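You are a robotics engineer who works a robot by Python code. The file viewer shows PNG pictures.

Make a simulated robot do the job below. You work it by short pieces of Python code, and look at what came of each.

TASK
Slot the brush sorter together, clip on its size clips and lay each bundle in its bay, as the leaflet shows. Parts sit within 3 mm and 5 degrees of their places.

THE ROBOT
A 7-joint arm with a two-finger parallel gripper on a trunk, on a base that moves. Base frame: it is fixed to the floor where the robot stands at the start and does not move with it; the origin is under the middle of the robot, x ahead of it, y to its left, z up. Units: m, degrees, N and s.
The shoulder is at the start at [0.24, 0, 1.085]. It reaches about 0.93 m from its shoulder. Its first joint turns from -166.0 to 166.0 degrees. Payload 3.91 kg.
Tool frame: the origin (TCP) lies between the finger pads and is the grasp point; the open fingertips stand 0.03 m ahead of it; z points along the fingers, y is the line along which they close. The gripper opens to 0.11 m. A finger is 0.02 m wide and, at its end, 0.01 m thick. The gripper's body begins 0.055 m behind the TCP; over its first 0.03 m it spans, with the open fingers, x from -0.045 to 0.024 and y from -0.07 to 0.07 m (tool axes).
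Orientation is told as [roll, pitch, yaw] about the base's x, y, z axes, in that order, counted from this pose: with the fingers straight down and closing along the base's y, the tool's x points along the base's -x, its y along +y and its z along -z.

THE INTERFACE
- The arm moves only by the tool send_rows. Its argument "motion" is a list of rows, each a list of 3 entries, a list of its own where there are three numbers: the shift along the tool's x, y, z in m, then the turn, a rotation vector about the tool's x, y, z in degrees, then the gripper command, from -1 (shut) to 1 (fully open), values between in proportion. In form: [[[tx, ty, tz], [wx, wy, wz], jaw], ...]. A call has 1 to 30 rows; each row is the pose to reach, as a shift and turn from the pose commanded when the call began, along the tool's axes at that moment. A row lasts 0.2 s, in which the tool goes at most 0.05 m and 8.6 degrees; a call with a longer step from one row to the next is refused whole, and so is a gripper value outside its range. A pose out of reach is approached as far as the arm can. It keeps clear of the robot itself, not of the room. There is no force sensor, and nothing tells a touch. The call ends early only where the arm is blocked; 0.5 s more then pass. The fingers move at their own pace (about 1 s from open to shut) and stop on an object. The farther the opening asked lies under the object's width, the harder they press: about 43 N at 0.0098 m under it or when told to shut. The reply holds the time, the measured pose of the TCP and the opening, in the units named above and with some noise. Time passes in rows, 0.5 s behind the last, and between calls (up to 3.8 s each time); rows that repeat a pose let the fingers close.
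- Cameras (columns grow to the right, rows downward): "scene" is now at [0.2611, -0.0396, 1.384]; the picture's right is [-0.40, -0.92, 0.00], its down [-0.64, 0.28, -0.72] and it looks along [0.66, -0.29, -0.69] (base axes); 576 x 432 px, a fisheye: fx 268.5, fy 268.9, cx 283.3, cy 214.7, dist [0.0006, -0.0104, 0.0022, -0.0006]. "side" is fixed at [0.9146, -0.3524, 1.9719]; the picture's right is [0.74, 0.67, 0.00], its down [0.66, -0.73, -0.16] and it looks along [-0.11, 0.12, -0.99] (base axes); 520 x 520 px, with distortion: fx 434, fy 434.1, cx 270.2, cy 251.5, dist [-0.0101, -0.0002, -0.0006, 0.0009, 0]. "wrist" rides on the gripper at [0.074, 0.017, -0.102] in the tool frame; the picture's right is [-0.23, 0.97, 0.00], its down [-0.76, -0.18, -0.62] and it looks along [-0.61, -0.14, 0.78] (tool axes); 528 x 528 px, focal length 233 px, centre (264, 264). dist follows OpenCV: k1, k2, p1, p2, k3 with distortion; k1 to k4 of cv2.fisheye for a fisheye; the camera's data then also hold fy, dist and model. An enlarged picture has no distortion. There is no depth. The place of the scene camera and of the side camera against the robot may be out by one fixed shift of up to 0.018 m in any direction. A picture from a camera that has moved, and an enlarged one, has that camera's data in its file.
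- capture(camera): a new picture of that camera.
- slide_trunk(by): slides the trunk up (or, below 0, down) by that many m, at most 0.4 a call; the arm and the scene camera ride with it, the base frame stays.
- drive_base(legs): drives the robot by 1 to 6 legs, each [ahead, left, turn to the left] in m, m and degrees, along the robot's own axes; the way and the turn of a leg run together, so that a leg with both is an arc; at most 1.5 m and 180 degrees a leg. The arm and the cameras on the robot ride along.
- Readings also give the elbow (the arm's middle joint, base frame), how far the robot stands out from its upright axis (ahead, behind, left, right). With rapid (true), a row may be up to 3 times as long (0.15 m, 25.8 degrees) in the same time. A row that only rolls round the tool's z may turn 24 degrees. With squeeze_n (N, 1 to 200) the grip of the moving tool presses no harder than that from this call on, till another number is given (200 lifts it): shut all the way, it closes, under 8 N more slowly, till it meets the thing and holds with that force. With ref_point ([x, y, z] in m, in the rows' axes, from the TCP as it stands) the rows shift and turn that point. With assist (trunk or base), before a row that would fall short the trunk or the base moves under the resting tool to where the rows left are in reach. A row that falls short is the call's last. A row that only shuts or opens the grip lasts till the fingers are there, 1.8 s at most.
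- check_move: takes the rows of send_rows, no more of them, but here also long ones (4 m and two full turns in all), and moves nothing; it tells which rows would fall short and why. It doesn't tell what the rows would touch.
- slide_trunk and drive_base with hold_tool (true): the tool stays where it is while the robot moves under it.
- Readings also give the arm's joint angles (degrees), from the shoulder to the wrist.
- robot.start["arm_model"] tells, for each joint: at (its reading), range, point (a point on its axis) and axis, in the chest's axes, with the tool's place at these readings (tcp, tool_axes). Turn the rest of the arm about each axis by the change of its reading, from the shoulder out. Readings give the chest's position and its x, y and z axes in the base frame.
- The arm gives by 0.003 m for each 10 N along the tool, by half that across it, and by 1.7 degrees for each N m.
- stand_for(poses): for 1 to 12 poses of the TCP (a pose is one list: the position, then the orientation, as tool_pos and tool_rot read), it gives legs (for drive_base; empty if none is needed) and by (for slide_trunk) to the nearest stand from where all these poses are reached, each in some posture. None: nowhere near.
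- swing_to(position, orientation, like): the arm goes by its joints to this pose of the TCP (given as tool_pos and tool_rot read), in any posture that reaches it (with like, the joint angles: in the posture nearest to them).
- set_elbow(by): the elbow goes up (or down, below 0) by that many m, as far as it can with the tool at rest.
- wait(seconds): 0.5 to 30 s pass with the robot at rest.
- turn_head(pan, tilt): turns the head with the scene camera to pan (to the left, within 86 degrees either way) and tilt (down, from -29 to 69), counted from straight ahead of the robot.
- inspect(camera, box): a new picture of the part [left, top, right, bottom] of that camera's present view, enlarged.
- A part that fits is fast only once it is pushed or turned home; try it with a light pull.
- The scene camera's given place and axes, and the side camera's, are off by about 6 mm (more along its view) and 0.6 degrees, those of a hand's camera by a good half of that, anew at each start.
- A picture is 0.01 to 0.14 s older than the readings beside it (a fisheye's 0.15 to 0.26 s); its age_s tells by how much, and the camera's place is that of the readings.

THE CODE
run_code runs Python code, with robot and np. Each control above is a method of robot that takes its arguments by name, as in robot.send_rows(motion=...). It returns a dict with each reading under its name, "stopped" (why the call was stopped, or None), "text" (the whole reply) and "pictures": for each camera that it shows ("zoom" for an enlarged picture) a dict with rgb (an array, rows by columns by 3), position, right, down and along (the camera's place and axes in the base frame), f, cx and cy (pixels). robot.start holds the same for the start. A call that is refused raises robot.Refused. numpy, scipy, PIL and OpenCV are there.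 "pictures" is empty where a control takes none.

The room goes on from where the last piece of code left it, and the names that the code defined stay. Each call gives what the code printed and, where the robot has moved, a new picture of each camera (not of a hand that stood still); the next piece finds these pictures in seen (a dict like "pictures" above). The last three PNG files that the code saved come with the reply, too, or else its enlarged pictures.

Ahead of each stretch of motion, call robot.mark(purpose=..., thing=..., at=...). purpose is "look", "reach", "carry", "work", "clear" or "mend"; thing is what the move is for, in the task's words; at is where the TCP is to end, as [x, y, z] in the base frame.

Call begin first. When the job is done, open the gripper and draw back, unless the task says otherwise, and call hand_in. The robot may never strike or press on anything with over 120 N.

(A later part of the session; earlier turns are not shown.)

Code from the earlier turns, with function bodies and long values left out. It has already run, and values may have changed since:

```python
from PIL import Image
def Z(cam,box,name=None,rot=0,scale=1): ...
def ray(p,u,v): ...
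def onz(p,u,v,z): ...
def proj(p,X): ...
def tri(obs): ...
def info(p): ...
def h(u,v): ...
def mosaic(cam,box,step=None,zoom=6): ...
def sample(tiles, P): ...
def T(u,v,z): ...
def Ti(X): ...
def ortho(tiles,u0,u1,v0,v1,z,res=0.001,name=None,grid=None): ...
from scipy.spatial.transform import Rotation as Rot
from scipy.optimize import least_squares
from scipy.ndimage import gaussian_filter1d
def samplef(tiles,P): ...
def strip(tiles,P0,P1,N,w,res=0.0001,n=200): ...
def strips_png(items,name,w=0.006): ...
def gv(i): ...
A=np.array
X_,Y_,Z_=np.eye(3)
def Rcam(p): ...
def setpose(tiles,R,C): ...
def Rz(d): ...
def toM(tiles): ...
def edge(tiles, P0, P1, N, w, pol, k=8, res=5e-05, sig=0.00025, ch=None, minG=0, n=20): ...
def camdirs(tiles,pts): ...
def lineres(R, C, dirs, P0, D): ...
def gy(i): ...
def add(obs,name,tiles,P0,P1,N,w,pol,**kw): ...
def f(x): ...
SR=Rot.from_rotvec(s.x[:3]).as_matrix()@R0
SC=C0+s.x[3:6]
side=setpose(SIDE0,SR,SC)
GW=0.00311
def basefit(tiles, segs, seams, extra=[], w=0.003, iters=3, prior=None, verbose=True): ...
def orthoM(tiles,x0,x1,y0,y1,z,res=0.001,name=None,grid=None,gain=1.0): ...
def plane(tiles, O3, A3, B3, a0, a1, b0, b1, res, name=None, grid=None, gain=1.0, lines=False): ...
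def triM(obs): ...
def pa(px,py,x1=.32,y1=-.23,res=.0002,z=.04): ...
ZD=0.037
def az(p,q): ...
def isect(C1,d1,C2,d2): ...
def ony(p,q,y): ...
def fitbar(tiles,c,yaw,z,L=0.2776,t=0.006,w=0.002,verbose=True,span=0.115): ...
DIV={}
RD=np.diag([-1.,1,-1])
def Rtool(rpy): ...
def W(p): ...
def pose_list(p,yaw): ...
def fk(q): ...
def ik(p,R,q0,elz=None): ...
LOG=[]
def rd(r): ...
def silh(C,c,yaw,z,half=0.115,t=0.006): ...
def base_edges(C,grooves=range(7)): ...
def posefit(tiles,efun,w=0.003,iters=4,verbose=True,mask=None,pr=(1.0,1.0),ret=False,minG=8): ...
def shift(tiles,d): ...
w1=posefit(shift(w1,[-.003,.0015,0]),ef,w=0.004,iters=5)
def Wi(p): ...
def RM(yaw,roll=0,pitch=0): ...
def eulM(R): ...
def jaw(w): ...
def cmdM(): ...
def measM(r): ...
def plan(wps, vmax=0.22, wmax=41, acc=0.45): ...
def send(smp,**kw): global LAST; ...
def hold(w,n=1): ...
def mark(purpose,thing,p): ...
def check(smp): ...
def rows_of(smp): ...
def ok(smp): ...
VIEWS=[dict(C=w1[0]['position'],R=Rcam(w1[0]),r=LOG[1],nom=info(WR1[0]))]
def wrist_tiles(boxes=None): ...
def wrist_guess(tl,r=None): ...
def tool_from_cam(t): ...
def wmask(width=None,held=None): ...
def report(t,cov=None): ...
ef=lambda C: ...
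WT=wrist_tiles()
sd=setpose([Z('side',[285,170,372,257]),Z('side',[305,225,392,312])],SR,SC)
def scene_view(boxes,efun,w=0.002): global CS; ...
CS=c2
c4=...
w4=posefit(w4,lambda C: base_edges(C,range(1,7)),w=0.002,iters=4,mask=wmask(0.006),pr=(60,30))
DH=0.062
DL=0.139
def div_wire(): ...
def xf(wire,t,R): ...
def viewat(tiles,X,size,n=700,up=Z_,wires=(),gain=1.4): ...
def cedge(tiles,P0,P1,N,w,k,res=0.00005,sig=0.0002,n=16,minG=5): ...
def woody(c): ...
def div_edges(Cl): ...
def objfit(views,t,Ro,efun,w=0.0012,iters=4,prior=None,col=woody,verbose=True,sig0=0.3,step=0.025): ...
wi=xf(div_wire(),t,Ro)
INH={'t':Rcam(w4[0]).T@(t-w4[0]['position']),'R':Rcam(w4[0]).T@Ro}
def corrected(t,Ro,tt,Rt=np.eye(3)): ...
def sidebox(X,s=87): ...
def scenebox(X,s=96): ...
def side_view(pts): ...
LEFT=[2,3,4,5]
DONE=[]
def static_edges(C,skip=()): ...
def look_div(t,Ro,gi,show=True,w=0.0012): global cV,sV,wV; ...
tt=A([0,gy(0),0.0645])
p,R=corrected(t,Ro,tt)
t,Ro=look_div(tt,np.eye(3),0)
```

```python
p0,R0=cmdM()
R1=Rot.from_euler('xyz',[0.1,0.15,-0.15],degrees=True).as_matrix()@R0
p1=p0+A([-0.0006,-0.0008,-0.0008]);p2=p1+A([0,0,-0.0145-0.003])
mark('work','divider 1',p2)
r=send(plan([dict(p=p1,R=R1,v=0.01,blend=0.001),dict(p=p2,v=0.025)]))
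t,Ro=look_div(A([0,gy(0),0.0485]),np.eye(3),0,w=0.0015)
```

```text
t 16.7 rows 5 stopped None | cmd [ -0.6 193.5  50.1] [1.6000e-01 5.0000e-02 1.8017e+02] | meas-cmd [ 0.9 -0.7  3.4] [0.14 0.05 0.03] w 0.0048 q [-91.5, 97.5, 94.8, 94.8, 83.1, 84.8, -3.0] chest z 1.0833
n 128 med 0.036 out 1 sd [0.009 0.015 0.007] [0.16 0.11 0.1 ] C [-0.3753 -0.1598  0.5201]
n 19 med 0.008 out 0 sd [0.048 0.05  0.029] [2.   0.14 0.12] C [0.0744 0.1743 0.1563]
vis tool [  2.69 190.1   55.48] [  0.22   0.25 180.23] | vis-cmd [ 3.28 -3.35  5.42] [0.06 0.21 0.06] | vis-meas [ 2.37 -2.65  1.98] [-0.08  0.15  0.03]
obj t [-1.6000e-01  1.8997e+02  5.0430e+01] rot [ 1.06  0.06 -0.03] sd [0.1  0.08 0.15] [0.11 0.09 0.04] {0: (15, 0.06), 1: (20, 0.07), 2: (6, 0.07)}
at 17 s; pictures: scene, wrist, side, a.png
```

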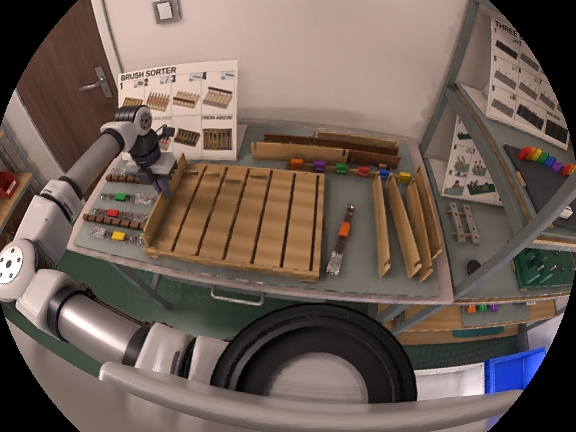

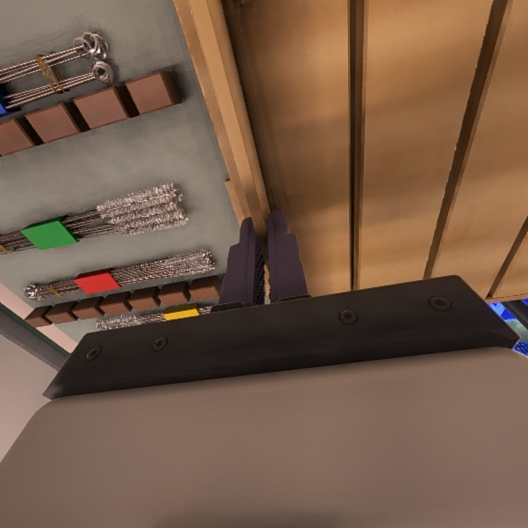

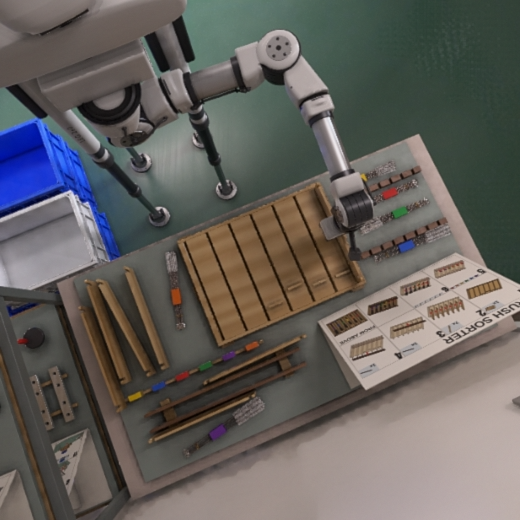

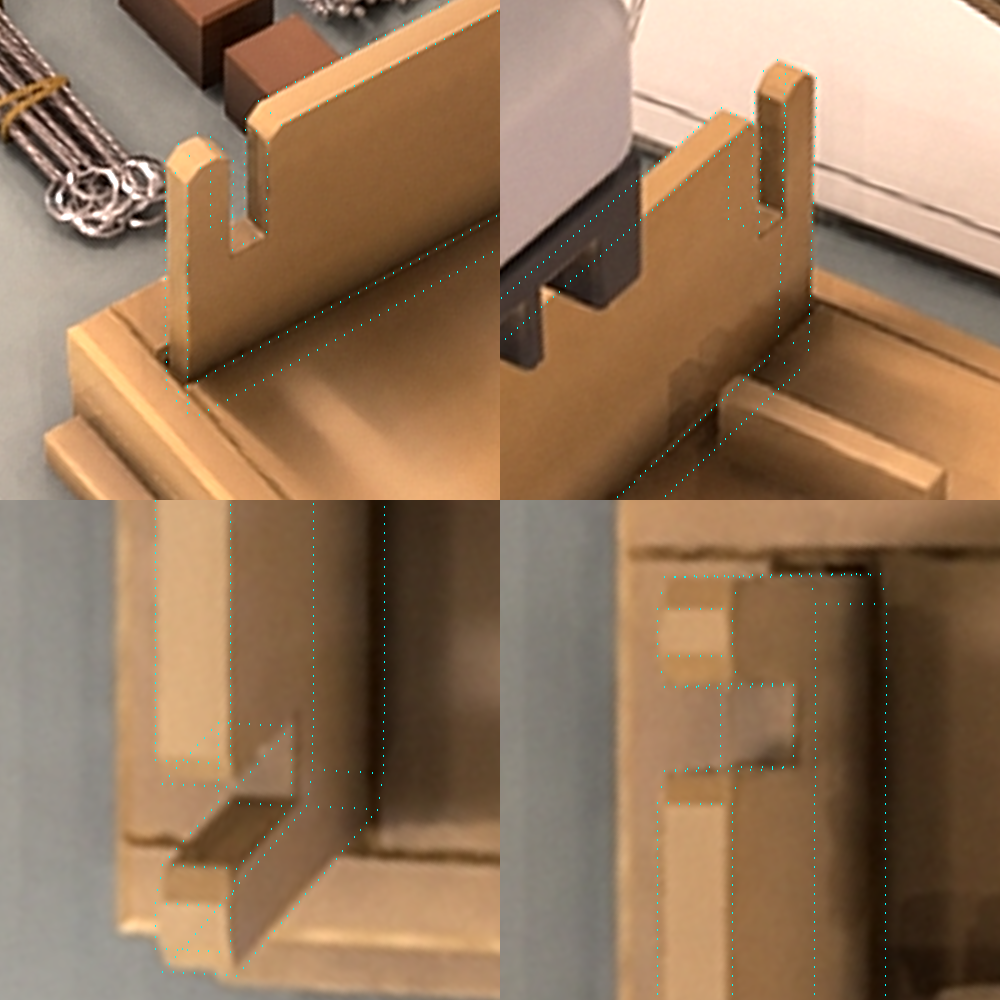

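```python
def div_edges_in(Cl): return [(a,b,w) if b[2]>-0.04 else (a,A([b[0],b[1],-0.04]),w) for a,b,w in div_edges(Cl) if a[2]>-0.05]
t,Ro=objfit([(cV,None),(sV,None),(wV,wmask(0.006))],A([0,gy(0),0.05]),np.eye(3),div_edges_in,w=0.0012)
t,Ro=objfit([(cV,None),(sV,None),(wV,wmask(0.006))],A([0,gy(0),0.049]),np.eye(3),div_edges_in,w=0.0012)
a=plane(w4,[0,gy(1)-GW,0],X_,Z_,0.0,0.08,0.004,-0.02,0.00008,grid=0.002,gain=2.2)
b=plane(w1,[0,gy(6)+GW,0],X_,Z_,-0.1,-0.02,0.004,-0.02,0.00008,grid=0.002,gain=2.2)
c=plane(side,[0,gy(0)+GW,0],X_,Z_,-0.1,-0.02,0.004,-0.02,0.00008,grid=0.002,gain=2.2)
Image.fromarray(np.vstack([a,b,c])).save('a.png')
```

```text
obj t [-1.6000e-01  1.9001e+02  5.0340e+01] rot [ 0.92  0.04 -0.03] sd [0.1  0.09 0.17] [0.35 0.09 0.04] {0: (11, 0.03), 1: (18, 0.07), 2: (2, 0.08)}
obj t [-1.6000e-01  1.9001e+02  5.0340e+01] rot [ 0.91  0.04 -0.03] sd [0.1  0.09 0.17] [0.35 0.09 0.04] {0: (11, 0.03), 1: (18, 0.07), 2: (2, 0.08)}
at 17 s; pictures: a.png
```

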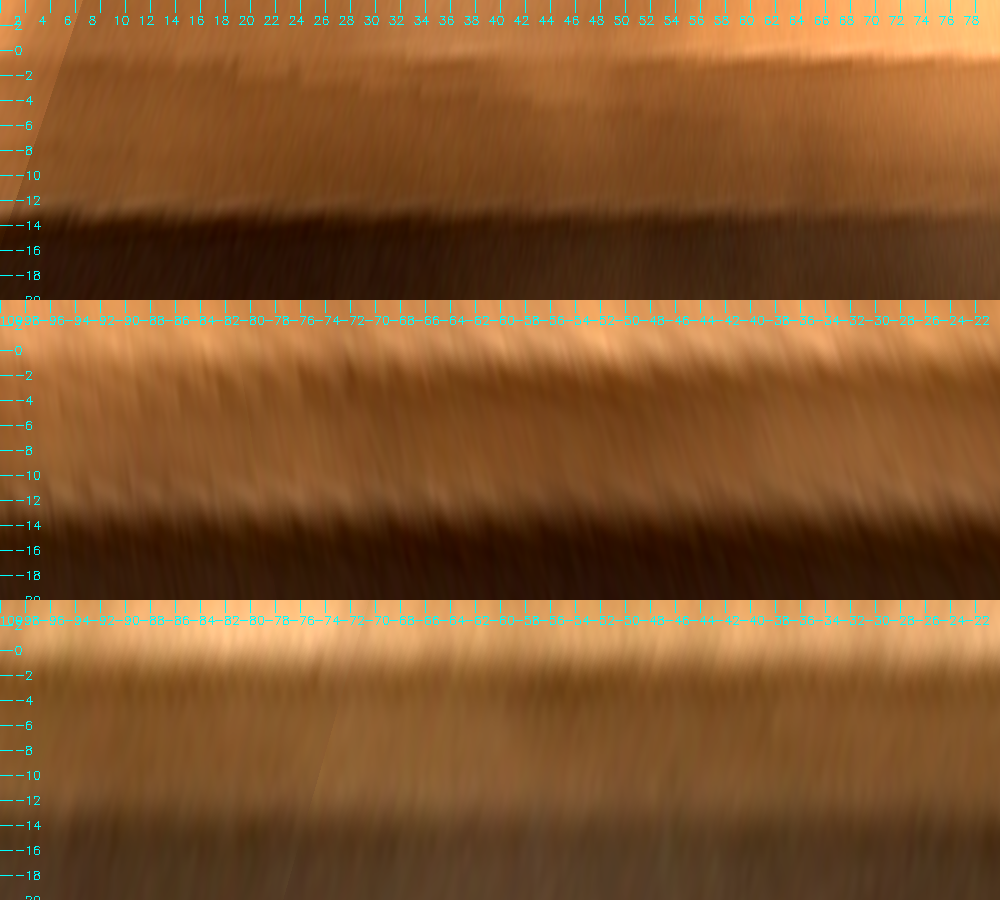

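```python
t4=A([1.56,185.24,72.15])*1e-3;R4=Rot.from_euler('xyz',[-0.06,0.1,-0.32],degrees=True).as_matrix()
a=plane(c4,t4+R4@[0,-.003,0],R4[:,0],R4[:,2],-.15,-.09,0.008,-0.07,0.0001,grid=0.002,gain=1.4)
b=plane(c4,t4+R4@[0,-.003,0],R4[:,0],R4[:,2],.09,.15,0.008,-0.07,0.0001,grid=0.002,gain=1.4)
Image.fromarray(np.hstack([a,b])).save('a.png')
a=plane(cV,[0,gy(0)-.003,0],X_,Z_,-.15,-.09,0.058,-0.02,0.0001,grid=0.002,gain=1.4)
b=plane(cV,[0,gy(0)-.003,0],X_,Z_,.09,.15,0.058,-0.02,0.0001,grid=0.002,gain=1.4)
Image.fromarray(np.hstack([a,b])).save('b.png')
```

```text
at 17 s; pictures: a.png, b.png
```

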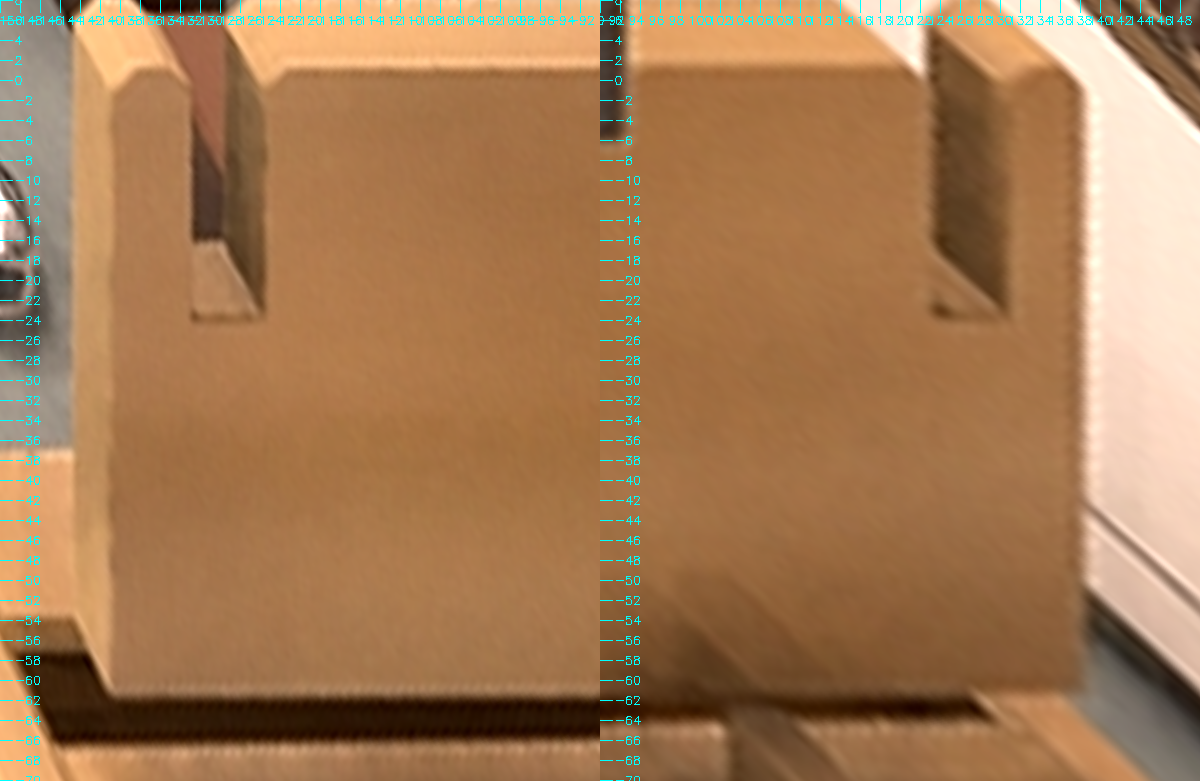

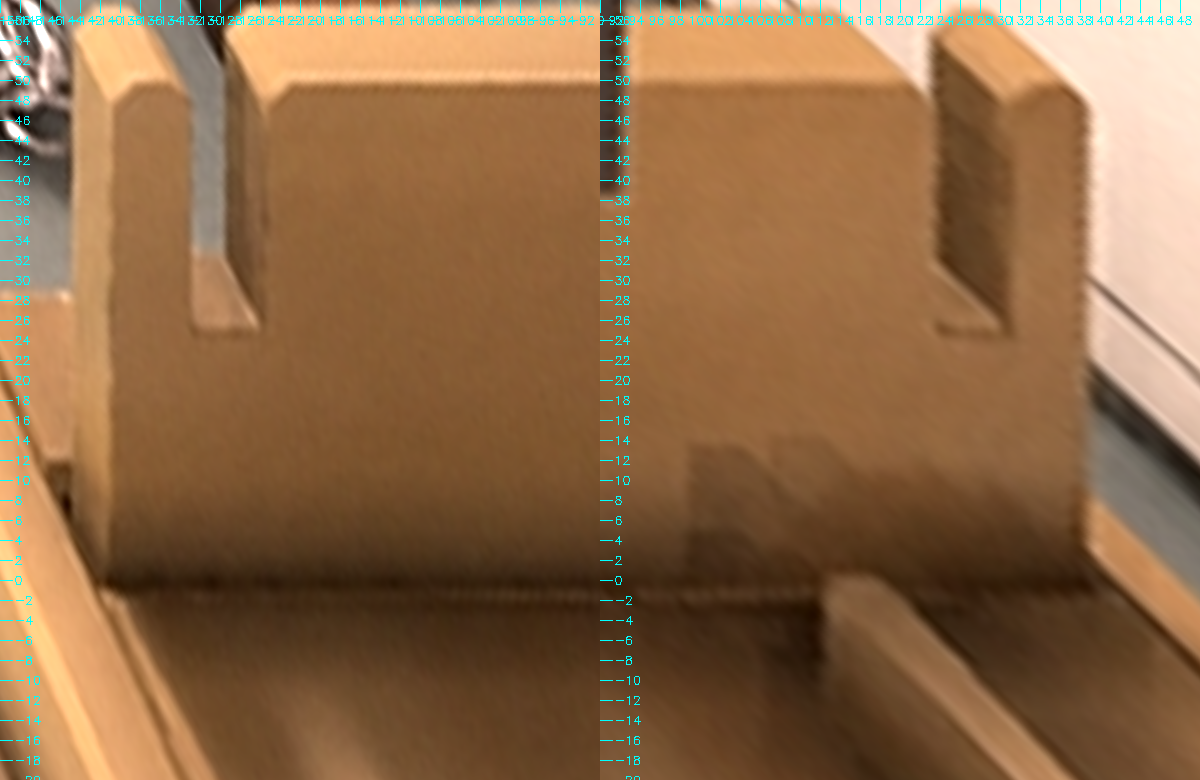

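```python
DH=0.0625
p0,R0=cmdM()
mark('work','divider 1',p0+[0,0,0.0075])
r=send([(p0+[0,0,-0.0015],R0,0),(p0+[0,0,-0.003],R0,0),(p0+[0,0,-0.003],R0,0),(p0+[0,0,0.002],R0,0),(p0+[0,0,0.0075],R0,0)])
cP=scene_view([scenebox(t+[-.09,0,-.03]),scenebox(t+[.08,0,-.03]),scenebox([0,-.06,0],130),scenebox([-0.03,-.4,0.03],130)],lambda C: static_edges(C,[0]))
a=plane(cP,[0,gy(0)-.003,0],X_,Z_,-.15,-.09,0.058,-0.02,0.0001,grid=0.002,gain=1.4)
b=plane(cP,[0,gy(0)-.003,0],X_,Z_,.09,.15,0.058,-0.02,0.0001,grid=0.002,gain=1.4)
Image.fromarray(np.hstack([a,b])).save('b.png')
```

```text
t 18.1 rows 5 stopped None | cmd [ -0.6 193.5  57.6] [1.6000e-01 5.0000e-02 1.8017e+02] | meas-cmd [ 0.6 -0.7 -0.3] [-0.06 -0.05  0.03] w 0.0048 q [-91.7, 97.7, 94.4, 94.9, 82.7, 85.0, -2.9] chest z 1.0829
n 128 med 0.038 out 1 sd [0.01  0.015 0.007] [0.17 0.13 0.11] C [-0.3752 -0.1595  0.5195]
at 18 s; pictures: scene, wrist, side, b.png
```

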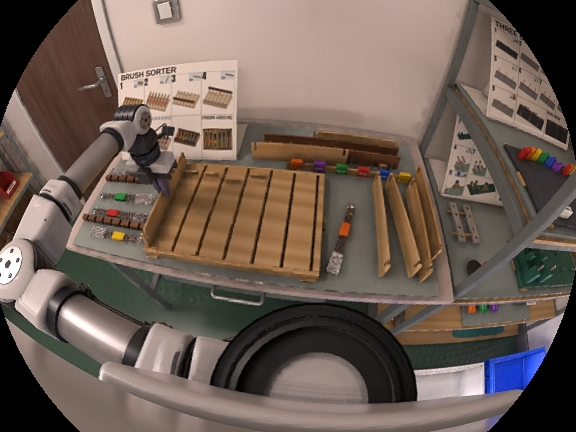

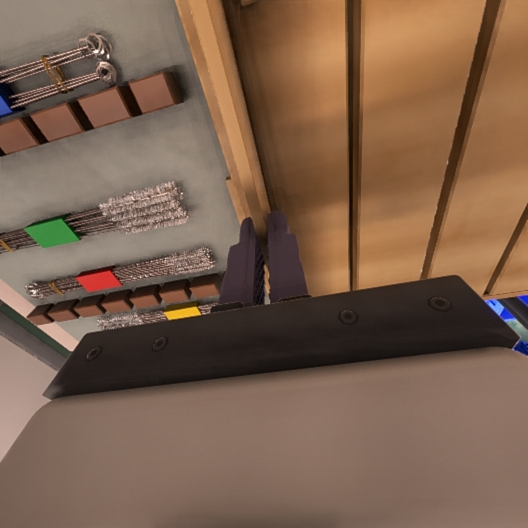

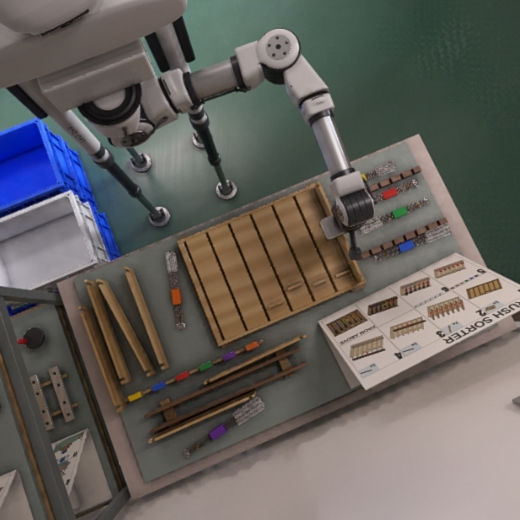

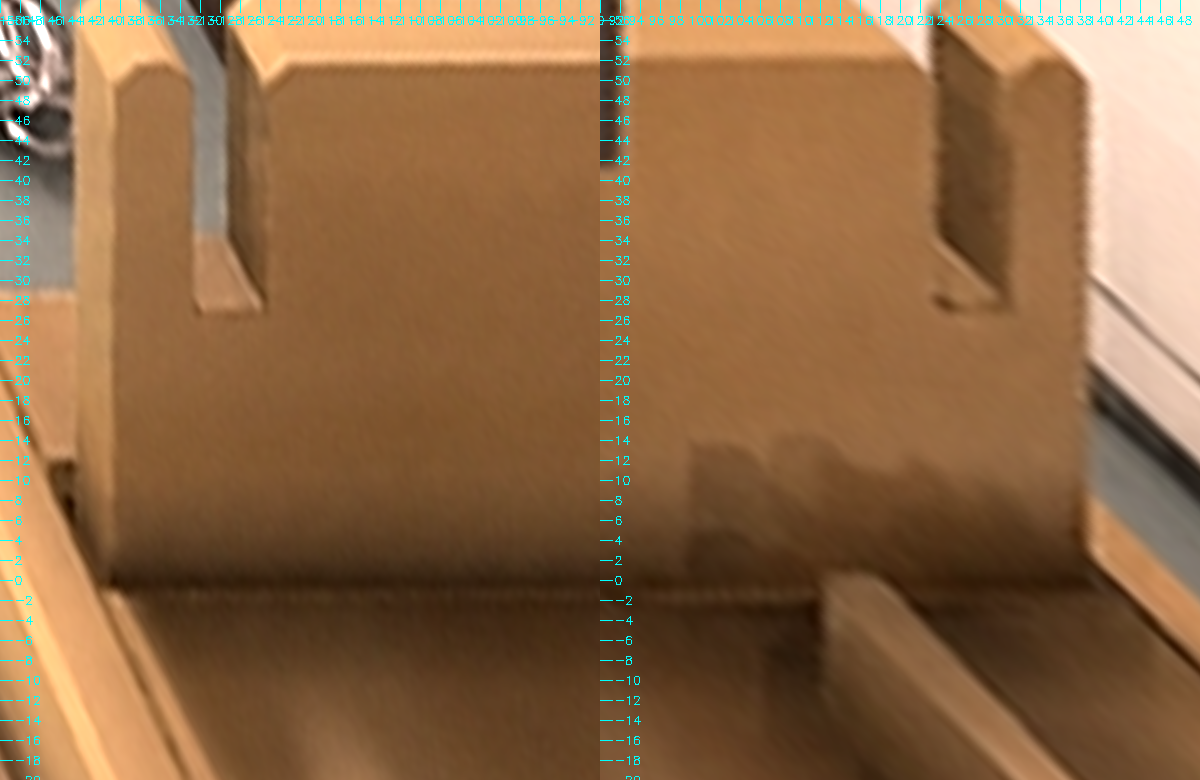

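```python
def errM(p): # true - commanded, learnt so far
    y=p[1]; return A([np.interp(y,[-.5,-.31,.19],[-2.6,-1.9,0.4]),np.interp(y,[-.5,-.31,.19],[2.8,1.4,-3.3]),np.interp(y,[-.5,-.31,.19],[0,0,1.0])])*1e-3
def pick_div(k,depth=0.024,wopen=0.022,extra=A([0,0,0.]),yaw0=180.2,via=None):
    p,R=cmdM();c,yaw=DIV[k]
    g=A([c[0],c[1],ZD+0.03-depth]);g=g-errM(g)+extra;Rg=RM(yaw0+yaw)
    zt=0.105
    smp=plan([dict(p=[p[0],p[1],zt],blend=0.018,v=0.15),dict(p=[g[0],g[1],zt-0.005],R=Rg,w=wopen,blend=0.022),dict(p=g,v=0.11)])
    return smp,g,Rg
p0,R0=cmdM()
mark('work','divider 1',p0+[0,0,-0.0055])
r=send([(p0+[0,0,-0.003],R0,0),(p0+[0,0,-0.0055],R0,0)])
mark('clear','divider 1',p0+[0,0,-0.0055])
r=send(hold(0.022))
DONE=[0]
smp,g,Rg=pick_div(2)
print(A([s[0] for s in smp]).round(3)[[0,1,2,3,-6,-5,-4,-3,-2,-1]])
if ok(smp):
    mark('reach','divider 2',g); r=send(smp+[(g,Rg,0.0)])
LEFT=[3,4,5]
```

```text
t 18.8 rows 2 stopped None | cmd [ -0.6 193.5  52.1] [1.6000e-01 5.0000e-02 1.8017e+02] | meas-cmd [ 1.2 -0.1  1.3] [-0.06  0.05  0.03] w 0.0048 q [-91.5, 97.5, 94.8, 94.8, 83.0, 84.8, -3.0] chest z 1.0832
t 19.6 rows 1 stopped None | cmd [ -0.6 193.5  52.1] [1.6000e-01 5.0000e-02 1.8017e+02] | meas-cmd [ 0.8  0.5 -2.1] [-0.06  0.05  0.03] w 0.0218 q [-91.5, 97.4, 95.0, 94.8, 83.1, 84.7, -3.0] chest z 1.0829
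[[-0.001  0.193  0.061]
 [-0.001  0.193  0.086]
 [-0.     0.169  0.105]
 [ 0.001  0.126  0.104]
 [ 0.008 -0.263  0.101]
 [ 0.009 -0.306  0.1  ]
 [ 0.009 -0.345  0.096]
 [ 0.009 -0.352  0.073]
 [ 0.009 -0.352  0.052]
 [ 0.009 -0.352  0.043]]
t 24.5 rows 19 stopped None | cmd [   9.4 -352.4   43. ] [  0.     0.   180.34] | meas-cmd [ 1.9  1.3 -1.6] [ 0.1   0.2  -0.04] w 0.0049 q [-34.9, 104.1, 98.5, 117.9, 81.1, 76.2, -81.2] chest z 1.0862
at 25 s; pictures: scene, wrist, side
```

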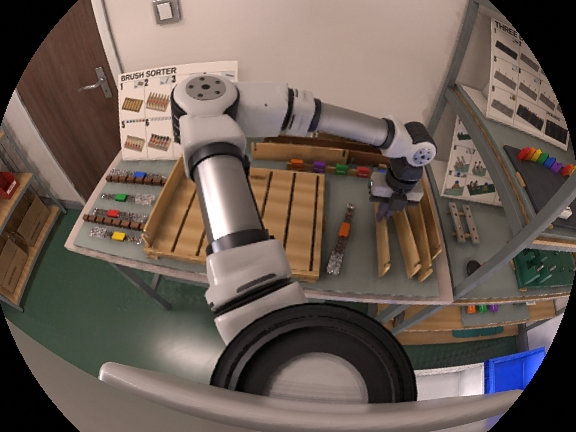

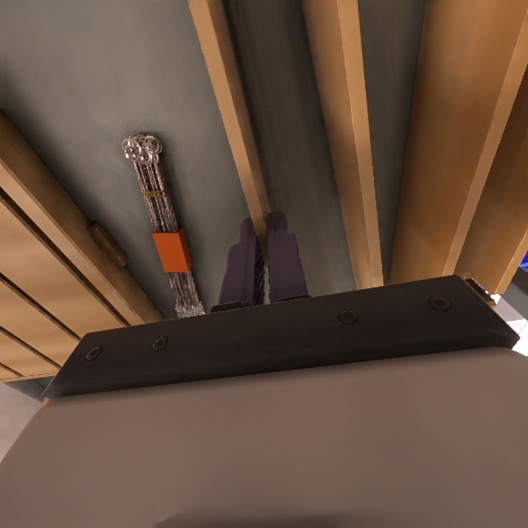

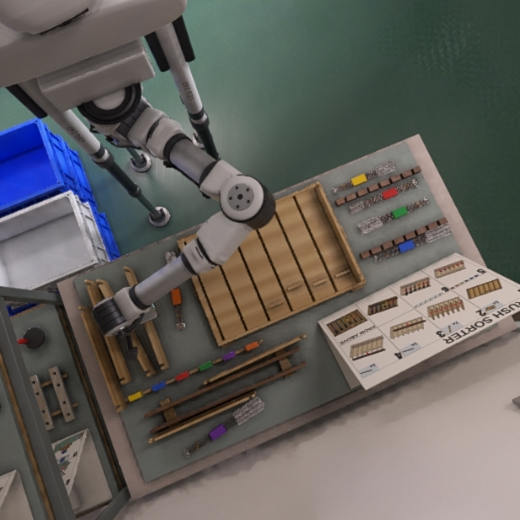

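```python
ERR=[]
def held_at_pick(k,z=ZD):
    c,yaw=DIV[k];t=A([c[0],c[1],z+0.0003]);Ro=Rz(yaw);D=Ro[:,0]
    s=side_view([t-D*.08,t+D*.08])
    t,Ro=objfit([(s,None)],t,Ro,div_edges,w=0.002,iters=5,prior=[0.2,0.05,2,3,3,0.05])
    p,R=cmdM();print('part - cmd',((t-p)*1e3).round(2),'yaw',round(eulM(Ro@RD)[2]-eulM(R)[2],2));return t,Ro
def carry_div(k,gi,t0,hover=0.006,dyaw=0.2,derr=A([0,0,0.])):
    p,R=cmdM();tt=A([0,gy(gi),DH+hover])
    off=p+errM(p)-t0; off[1]=0
    tg=tt+off;tg=tg-errM(tg)+derr
    zt=tg[2]+0.024
    smp=plan([dict(p=[p[0],p[1],zt+0.004],blend=0.025,v=0.15),dict(p=[tg[0],tg[1],zt],R=RM(180+dyaw),blend=0.02),dict(p=tg,v=0.06)])
    return smp,tg,tt
t0,Ro=held_at_pick(2)
smp,tg,tt=carry_div(2,1,t0)
print(A([s[0] for s in smp]).round(3)[[0,1,2,3,-5,-4,-3,-2,-1]])
if ok(smp):
    mark('carry','divider 2',tg); r=send(smp)
t,Ro=look_div(tt,np.eye(3),1,w=0.002)
```

```text
obj t [   7.43 -351.17   37.3 ] rot [ 0.48 -0.01  0.08] sd [0.09 0.06 0.06] [0.1  0.06 0.04] {0: (22, 0.04)}
part - cmd [-1.97  1.21 -5.7 ] yaw -180.26
[[ 0.009 -0.352  0.051]
 [ 0.009 -0.352  0.075]
 [ 0.009 -0.336  0.1  ]
 [ 0.008 -0.295  0.101]
 [ 0.002  0.039  0.098]
 [ 0.001  0.08   0.098]
 [ 0.     0.117  0.097]
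 [-0.     0.13   0.081]
 [-0.     0.13   0.073]]
t 28.2 rows 16 stopped None | cmd [ -0.2 129.7  73.3] [  0.    0.  180.2] | meas-cmd [ 1.   0.6 -2.2] [0.1 0.1 0.1] w 0.0049 q [-91.0, 99.6, 92.9, 104.0, 81.4, 85.0, -12.7] chest z 1.0852
n 107 med 0.031 out 0 sd [0.013 0.015 0.007] [0.16 0.15 0.11] C [-0.375  -0.1595  0.5223]
n 22 med 0.009 out 0 sd [0.053 0.046 0.026] [2.   0.14 0.2 ] C [0.0744 0.1113 0.1758]
vis tool [  2.78 127.16  74.9 ] [  0.24   0.2  180.22] | vis-cmd [ 2.98 -2.55  1.57] [0.24 0.2  0.02] | vis-meas [ 1.93 -3.17  3.8 ] [ 0.14  0.1  -0.08]
obj t [  1.47 127.3   69.38] rot [-0.17  0.16  0.  ] sd [0.1  0.08 0.17] [0.08 0.11 0.04] {0: (20, 0.05), 1: (25, 0.06), 2: (7, 0.06)}
at 28 s; pictures: scene, wrist, side, a.png
```

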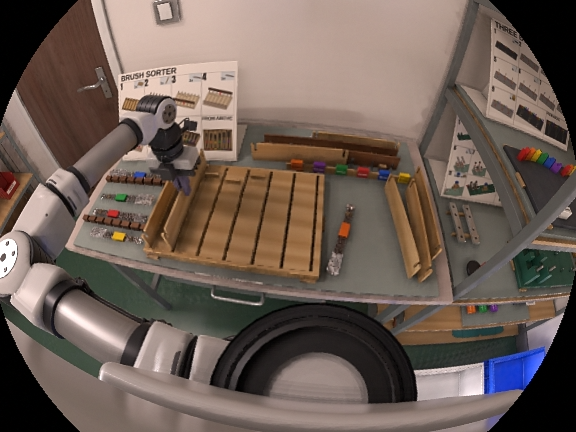

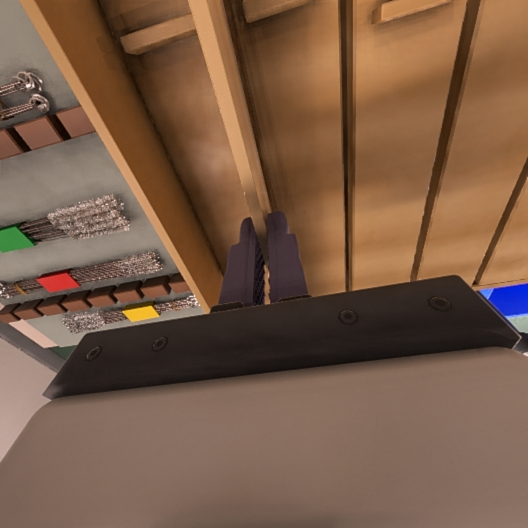

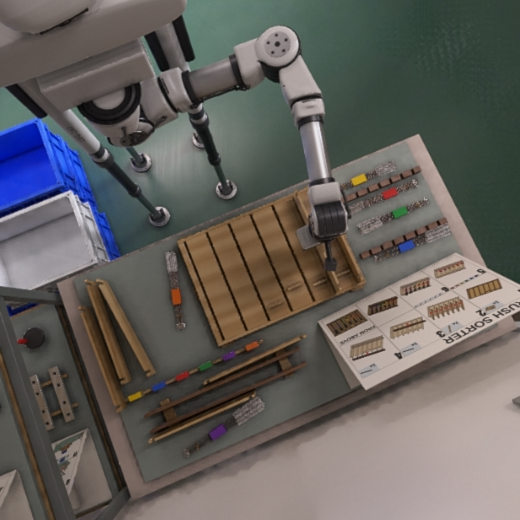

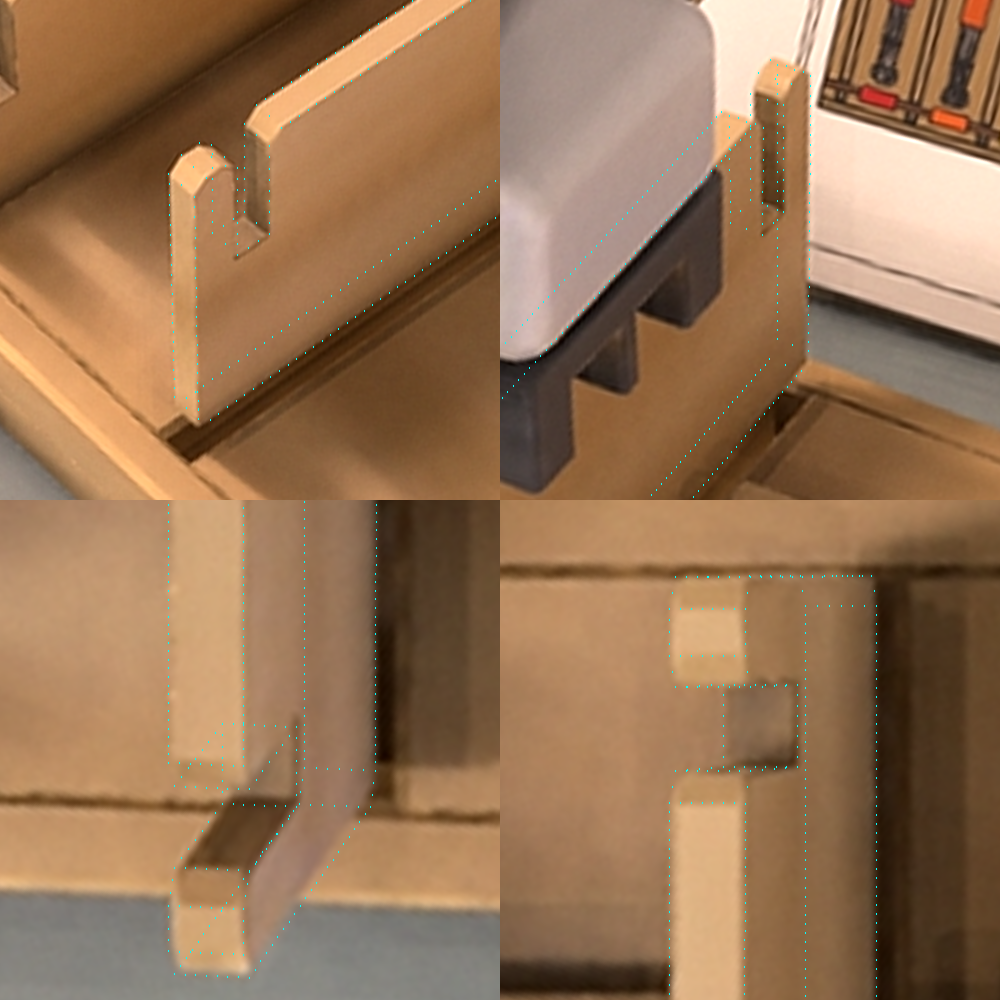

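```python
def insert(t,Ro,tt,seat,name,over=0.0035,drop=0.004,gain=1.0,Rt=np.eye(3),v=0.03):
    t1=A([tt[0],tt[1],t[2]-drop]);p1,R1=corrected(t,Ro,t1,Rt)
    p2=p1+A([0,0,seat-over-t1[2]])
    mark('work',name,p2)
    return send(plan([dict(p=p1,R=R1,v=0.012,blend=0.001),dict(p=p2,v=v)]))
def seated(gi,show=True):
    global cV,sV
    t=A([0,gy(gi),0.0495])
    cV=scene_view([scenebox(t+[-.09,0,-.03]),scenebox(t+[.08,0,-.03]),scenebox([0,-.1,0],130),scenebox([-0.03,-.4,0.03],130)],lambda C: static_edges(C,[gi]))
    sV=side_view([t+[-.08,0,0],t+[.08,0,0]])
    t,Ro=objfit([(cV,None),(sV,None)],t,np.eye(3),div_edges_in,w=0.0015,prior=[0.3,1,1,5,5,5])
    wi=xf(div_wire(),t,Ro)
    if show: Image.fromarray(np.vstack([np.hstack([viewat(cV,t+[-.125,0,-.03],.08,400,wires=wi),viewat(cV,t+[.125,0,-.03],.08,400,wires=wi)]),np.hstack([viewat(sV,t+[-.125,0,-.02],.04,400,wires=wi),viewat(sV,t+[.125,0,-.02],.04,400,wires=wi)])])).save('a.png')
    return t,Ro
r=insert(t,Ro,tt,0.0495,'divider 2')
t,Ro=seated(1)
```

```text
t 29.6 rows 6 stopped None | cmd [ -1.7 129.4  50. ] [ 1.7000e-01 -1.6000e-01  1.8019e+02] | meas-cmd [1.5 1.  2.8] [-0.08  0.36  0.01] w 0.0049 q [-91.0, 98.3, 94.8, 104.5, 83.2, 83.6, -13.1] chest z 1.0855
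n 106 med 0.027 out 0 sd [0.012 0.016 0.007] [0.18 0.13 0.12] C [-0.3752 -0.1591  0.5224]
obj t [ -0.7  126.75  50.03] rot [0.33 0.15 0.  ] sd [0.1  0.1  0.33] [0.36 0.19 0.03] {0: (9, 0.03), 1: (14, 0.04)}
at 30 s; pictures: scene, wrist, side, a.png
```

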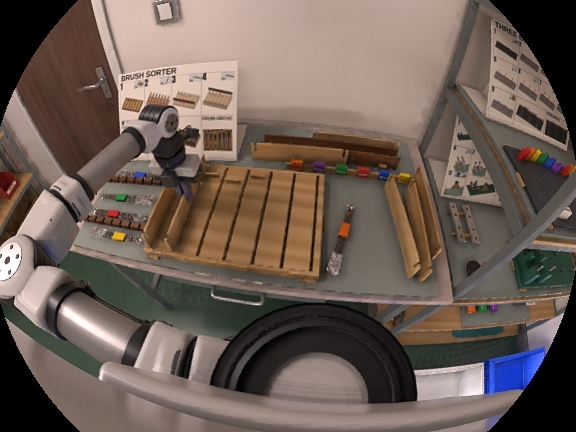

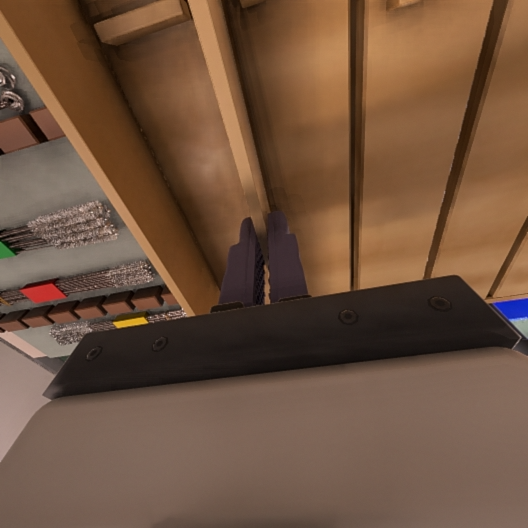

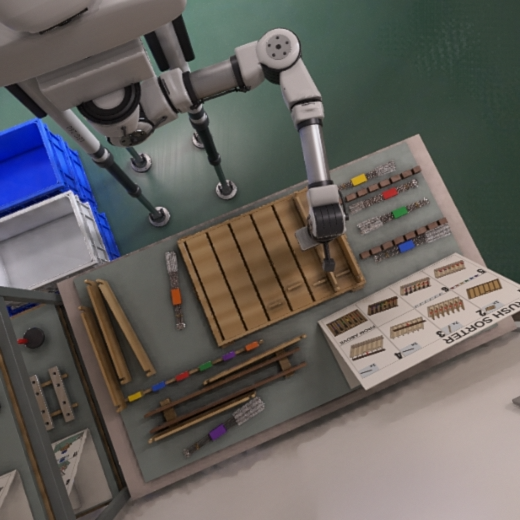

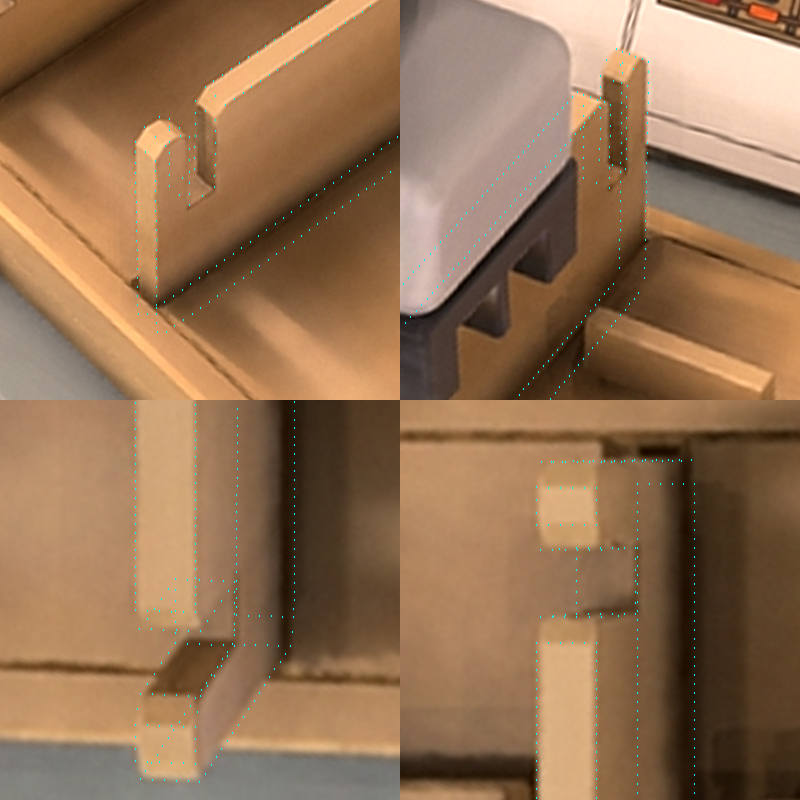

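```python
def errM(p):
    y=p[1]; return A([np.interp(y,[-.5,-.31,.12,.19],[-2.4,-1.9,1.1,1.0]),np.interp(y,[-.5,-.35,-.31,.127,.19],[2.0,1.3,1.2,-2.5,-3.3]),np.interp(y,[-.5,-.31,.19],[0,0,1.5])])*1e-3
def release(name,w=0.022):
    p,R=cmdM();mark('clear',name,p+[0,0,0.003])
    return [(p+[0,0,0.003],R,0.0),(p+[0,0,0.003],R,w)]
def next_div(prev,k,gi,**kw):
    global LEFT,t0
    send(release('divider %d'%prev));DONE.append(gi-1)
    smp,g,Rg=pick_div(k,**kw)
    assert ok(smp)
    mark('reach','divider %d'%k,g); r=send(smp+[(g,Rg,0.0)])
    LEFT=[j for j in LEFT if j!=k]
    assert 0.004<r['width']<0.0062 and not r['stopped']
    t0,Ro=held_at_pick(k)
    return t0,Ro
t0,Ro=next_div(2,3,2)
```

```text
t 30.5 rows 2 stopped None | cmd [ -1.7 129.4  53. ] [ 1.7000e-01 -1.6000e-01  1.8019e+02] | meas-cmd [ 1.5 -0.1 -0.8] [ 0.03 -0.04  0.01] w 0.0214 q [-91.4, 98.2, 94.7, 104.9, 83.4, 83.1, -13.2] chest z 1.0851
t 35.2 rows 19 stopped None | cmd [  12.4 -408.7   43. ] [  0.     0.   188.19] | meas-cmd [-0.3 -1.  -0.8] [-0.21  0.07 -0.09] w 0.005 q [-25.6, 105.0, 99.9, 112.6, 79.5, 75.2, -92.5] chest z 1.0851
obj t [  10.53 -408.42   37.3 ] rot [0.33 0.   7.94] sd [0.11 0.06 0.06] [0.09 0.06 0.03] {0: (22, 0.02)}
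part - cmd [-1.91  0.23 -5.7 ] yaw -180.26
at 35 s; pictures: scene, wrist, side, 219_zoom.png, 220_zoom.png
```

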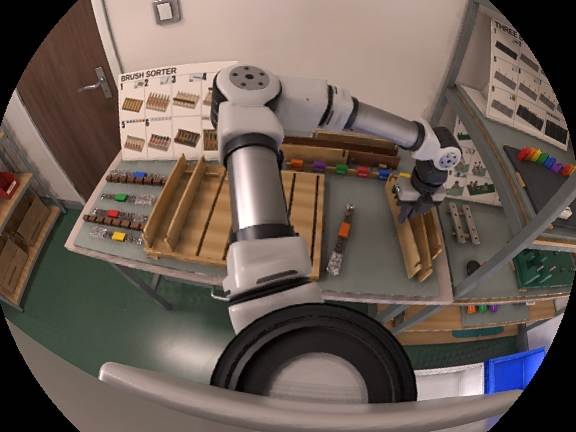

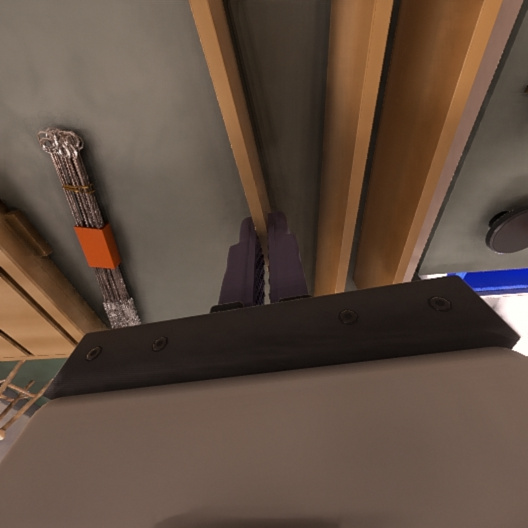

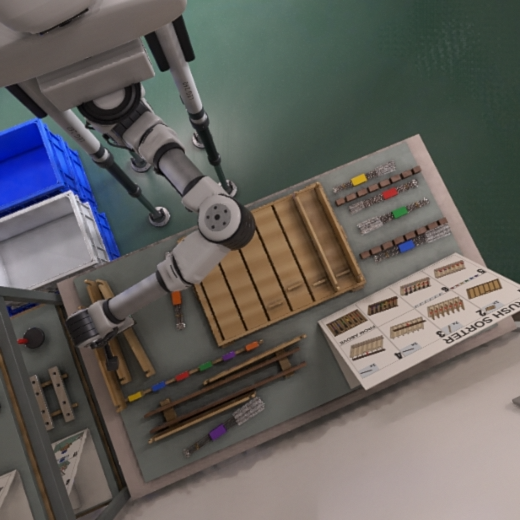

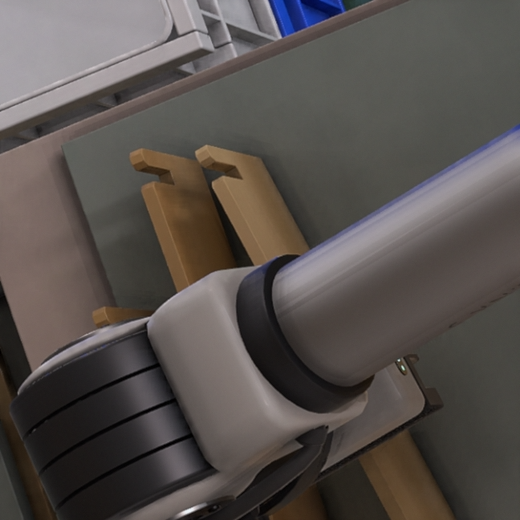

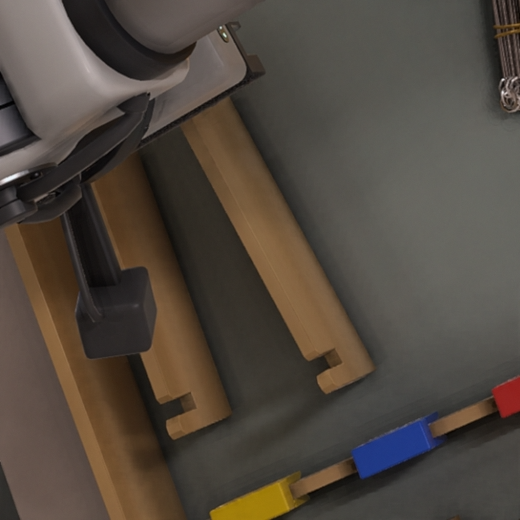

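```python
def errM(p):
    y=p[1]; return A([np.interp(y,[-.5,-.31,.12,.19],[-2.4,-1.9,1.1,1.0]),np.interp(y,[-.5,-.41,-.35,-.31,.127,.19],[0.3,0.4,1.1,1.2,-2.5,-3.3]),np.interp(y,[-.5,-.31,.19],[0,0,1.5])])*1e-3
def to_groove(k,gi,**kw):
    global t,Ro,tt
    smp,tg,tt=carry_div(k,gi,t0,**kw)
    assert ok(smp)
    mark('carry','divider %d'%k,tg); r=send(smp)
    t,Ro=look_div(tt,np.eye(3),gi,w=0.002)
to_groove(3,2)
```

```text
t 38.7 rows 15 stopped None | cmd [-1.  65.5 73.1] [  0.    0.  180.2] | meas-cmd [0.8 0.5 1.3] [0.1 0.2 0.1] w 0.0049 q [-89.1, 101.4, 92.3, 112.4, 80.4, 83.8, -23.0] chest z 1.0836
n 85 med 0.028 out 0 sd [0.017 0.019 0.009] [0.2  0.18 0.15] C [-0.3751 -0.1594  0.5205]
n 22 med 0.009 out 0 sd [0.061 0.046 0.025] [2.   0.16 0.21] C [0.0744 0.0468 0.1777]
vis tool [ 2.74 62.6  76.88] [  0.28   0.21 180.31] | vis-cmd [ 3.7  -2.86  3.8 ] [0.28 0.21 0.11] | vis-meas [ 2.89 -3.38  2.48] [0.18 0.01 0.01]
obj t [-1.000e-02  6.269e+01  7.124e+01] rot [ 0.04 -0.1   0.01] sd [0.15 0.08 0.21] [0.07 0.13 0.03] {0: (16, 0.01), 1: (21, 0.05), 2: (6, 0.05)}
at 39 s; pictures: scene, wrist, side, a.png
```

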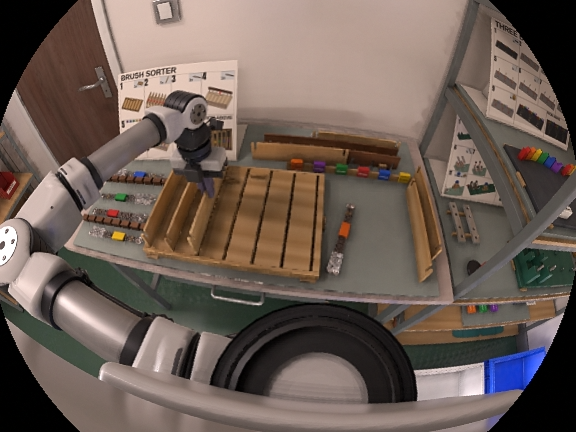

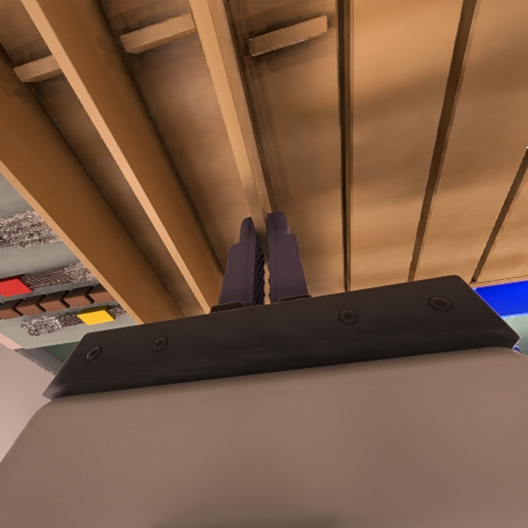

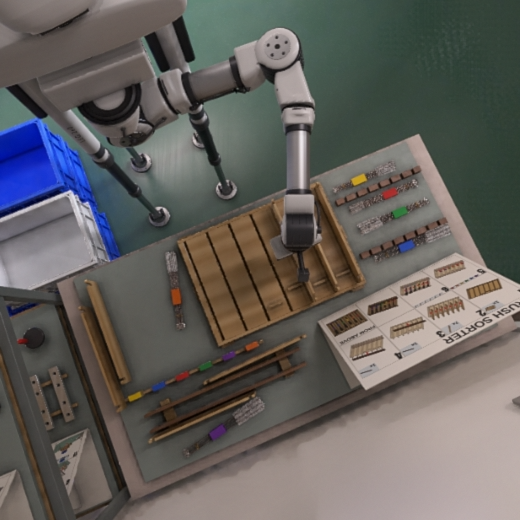

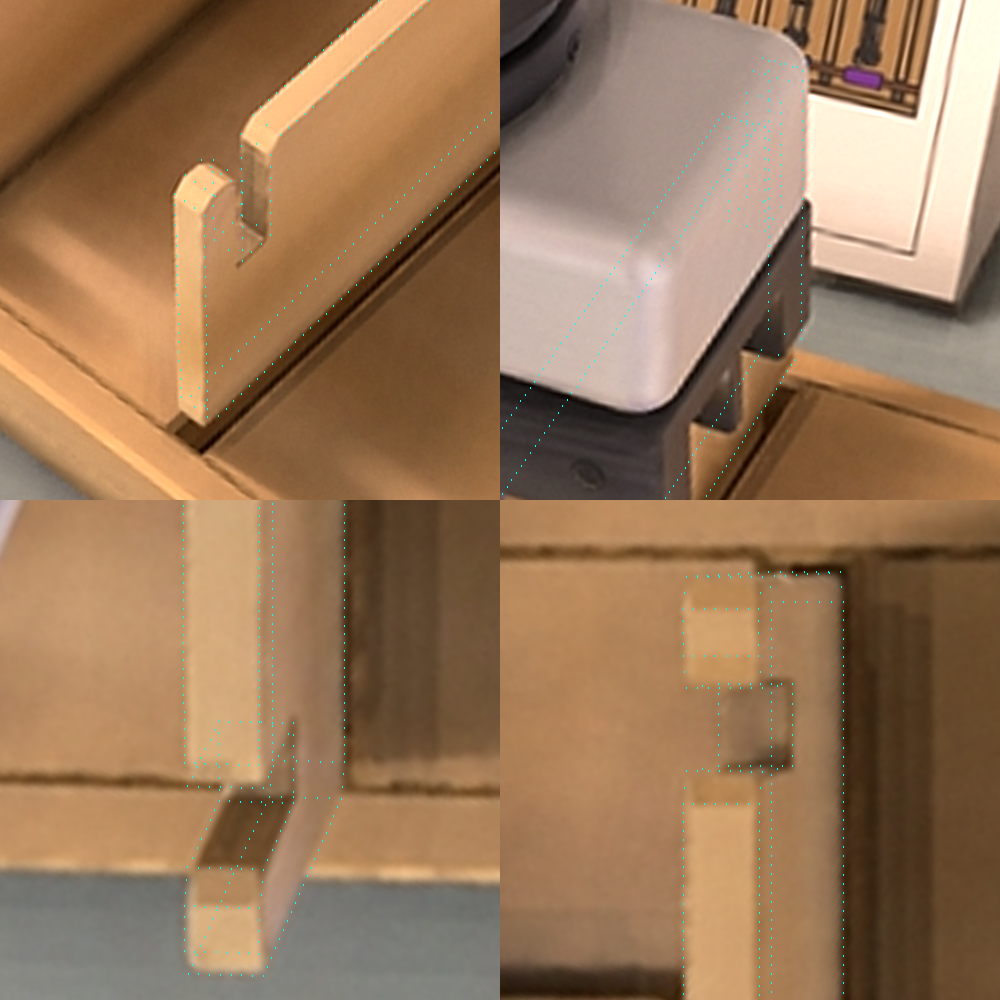

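```python
r=insert(t,Ro,tt+[0.0003,0,0],0.0495,'divider 3')
t,Ro=seated(2)
```

```text
t 40.0 rows 6 stopped None | cmd [-0.6 66.3 47.8] [-4.0000e-02  1.0000e-01  1.8019e+02] | meas-cmd [1.7 0.6 5.8] [0.04 0.1  0.11] w 0.0049 q [-88.6, 99.9, 94.5, 112.1, 82.4, 82.3, -23.0] chest z 1.0847
n 87 med 0.028 out 0 sd [0.016 0.019 0.009] [0.19 0.17 0.15] C [-0.3757 -0.1594  0.5207]
obj t [ 0.84 63.76 50.05] rot [-0.11  0.04  0.  ] sd [0.17 0.1  0.47] [0.35 0.33 0.06] {0: (7, 0.03), 1: (13, 0.07)}
at 40 s; pictures: scene, wrist, side, a.png
```

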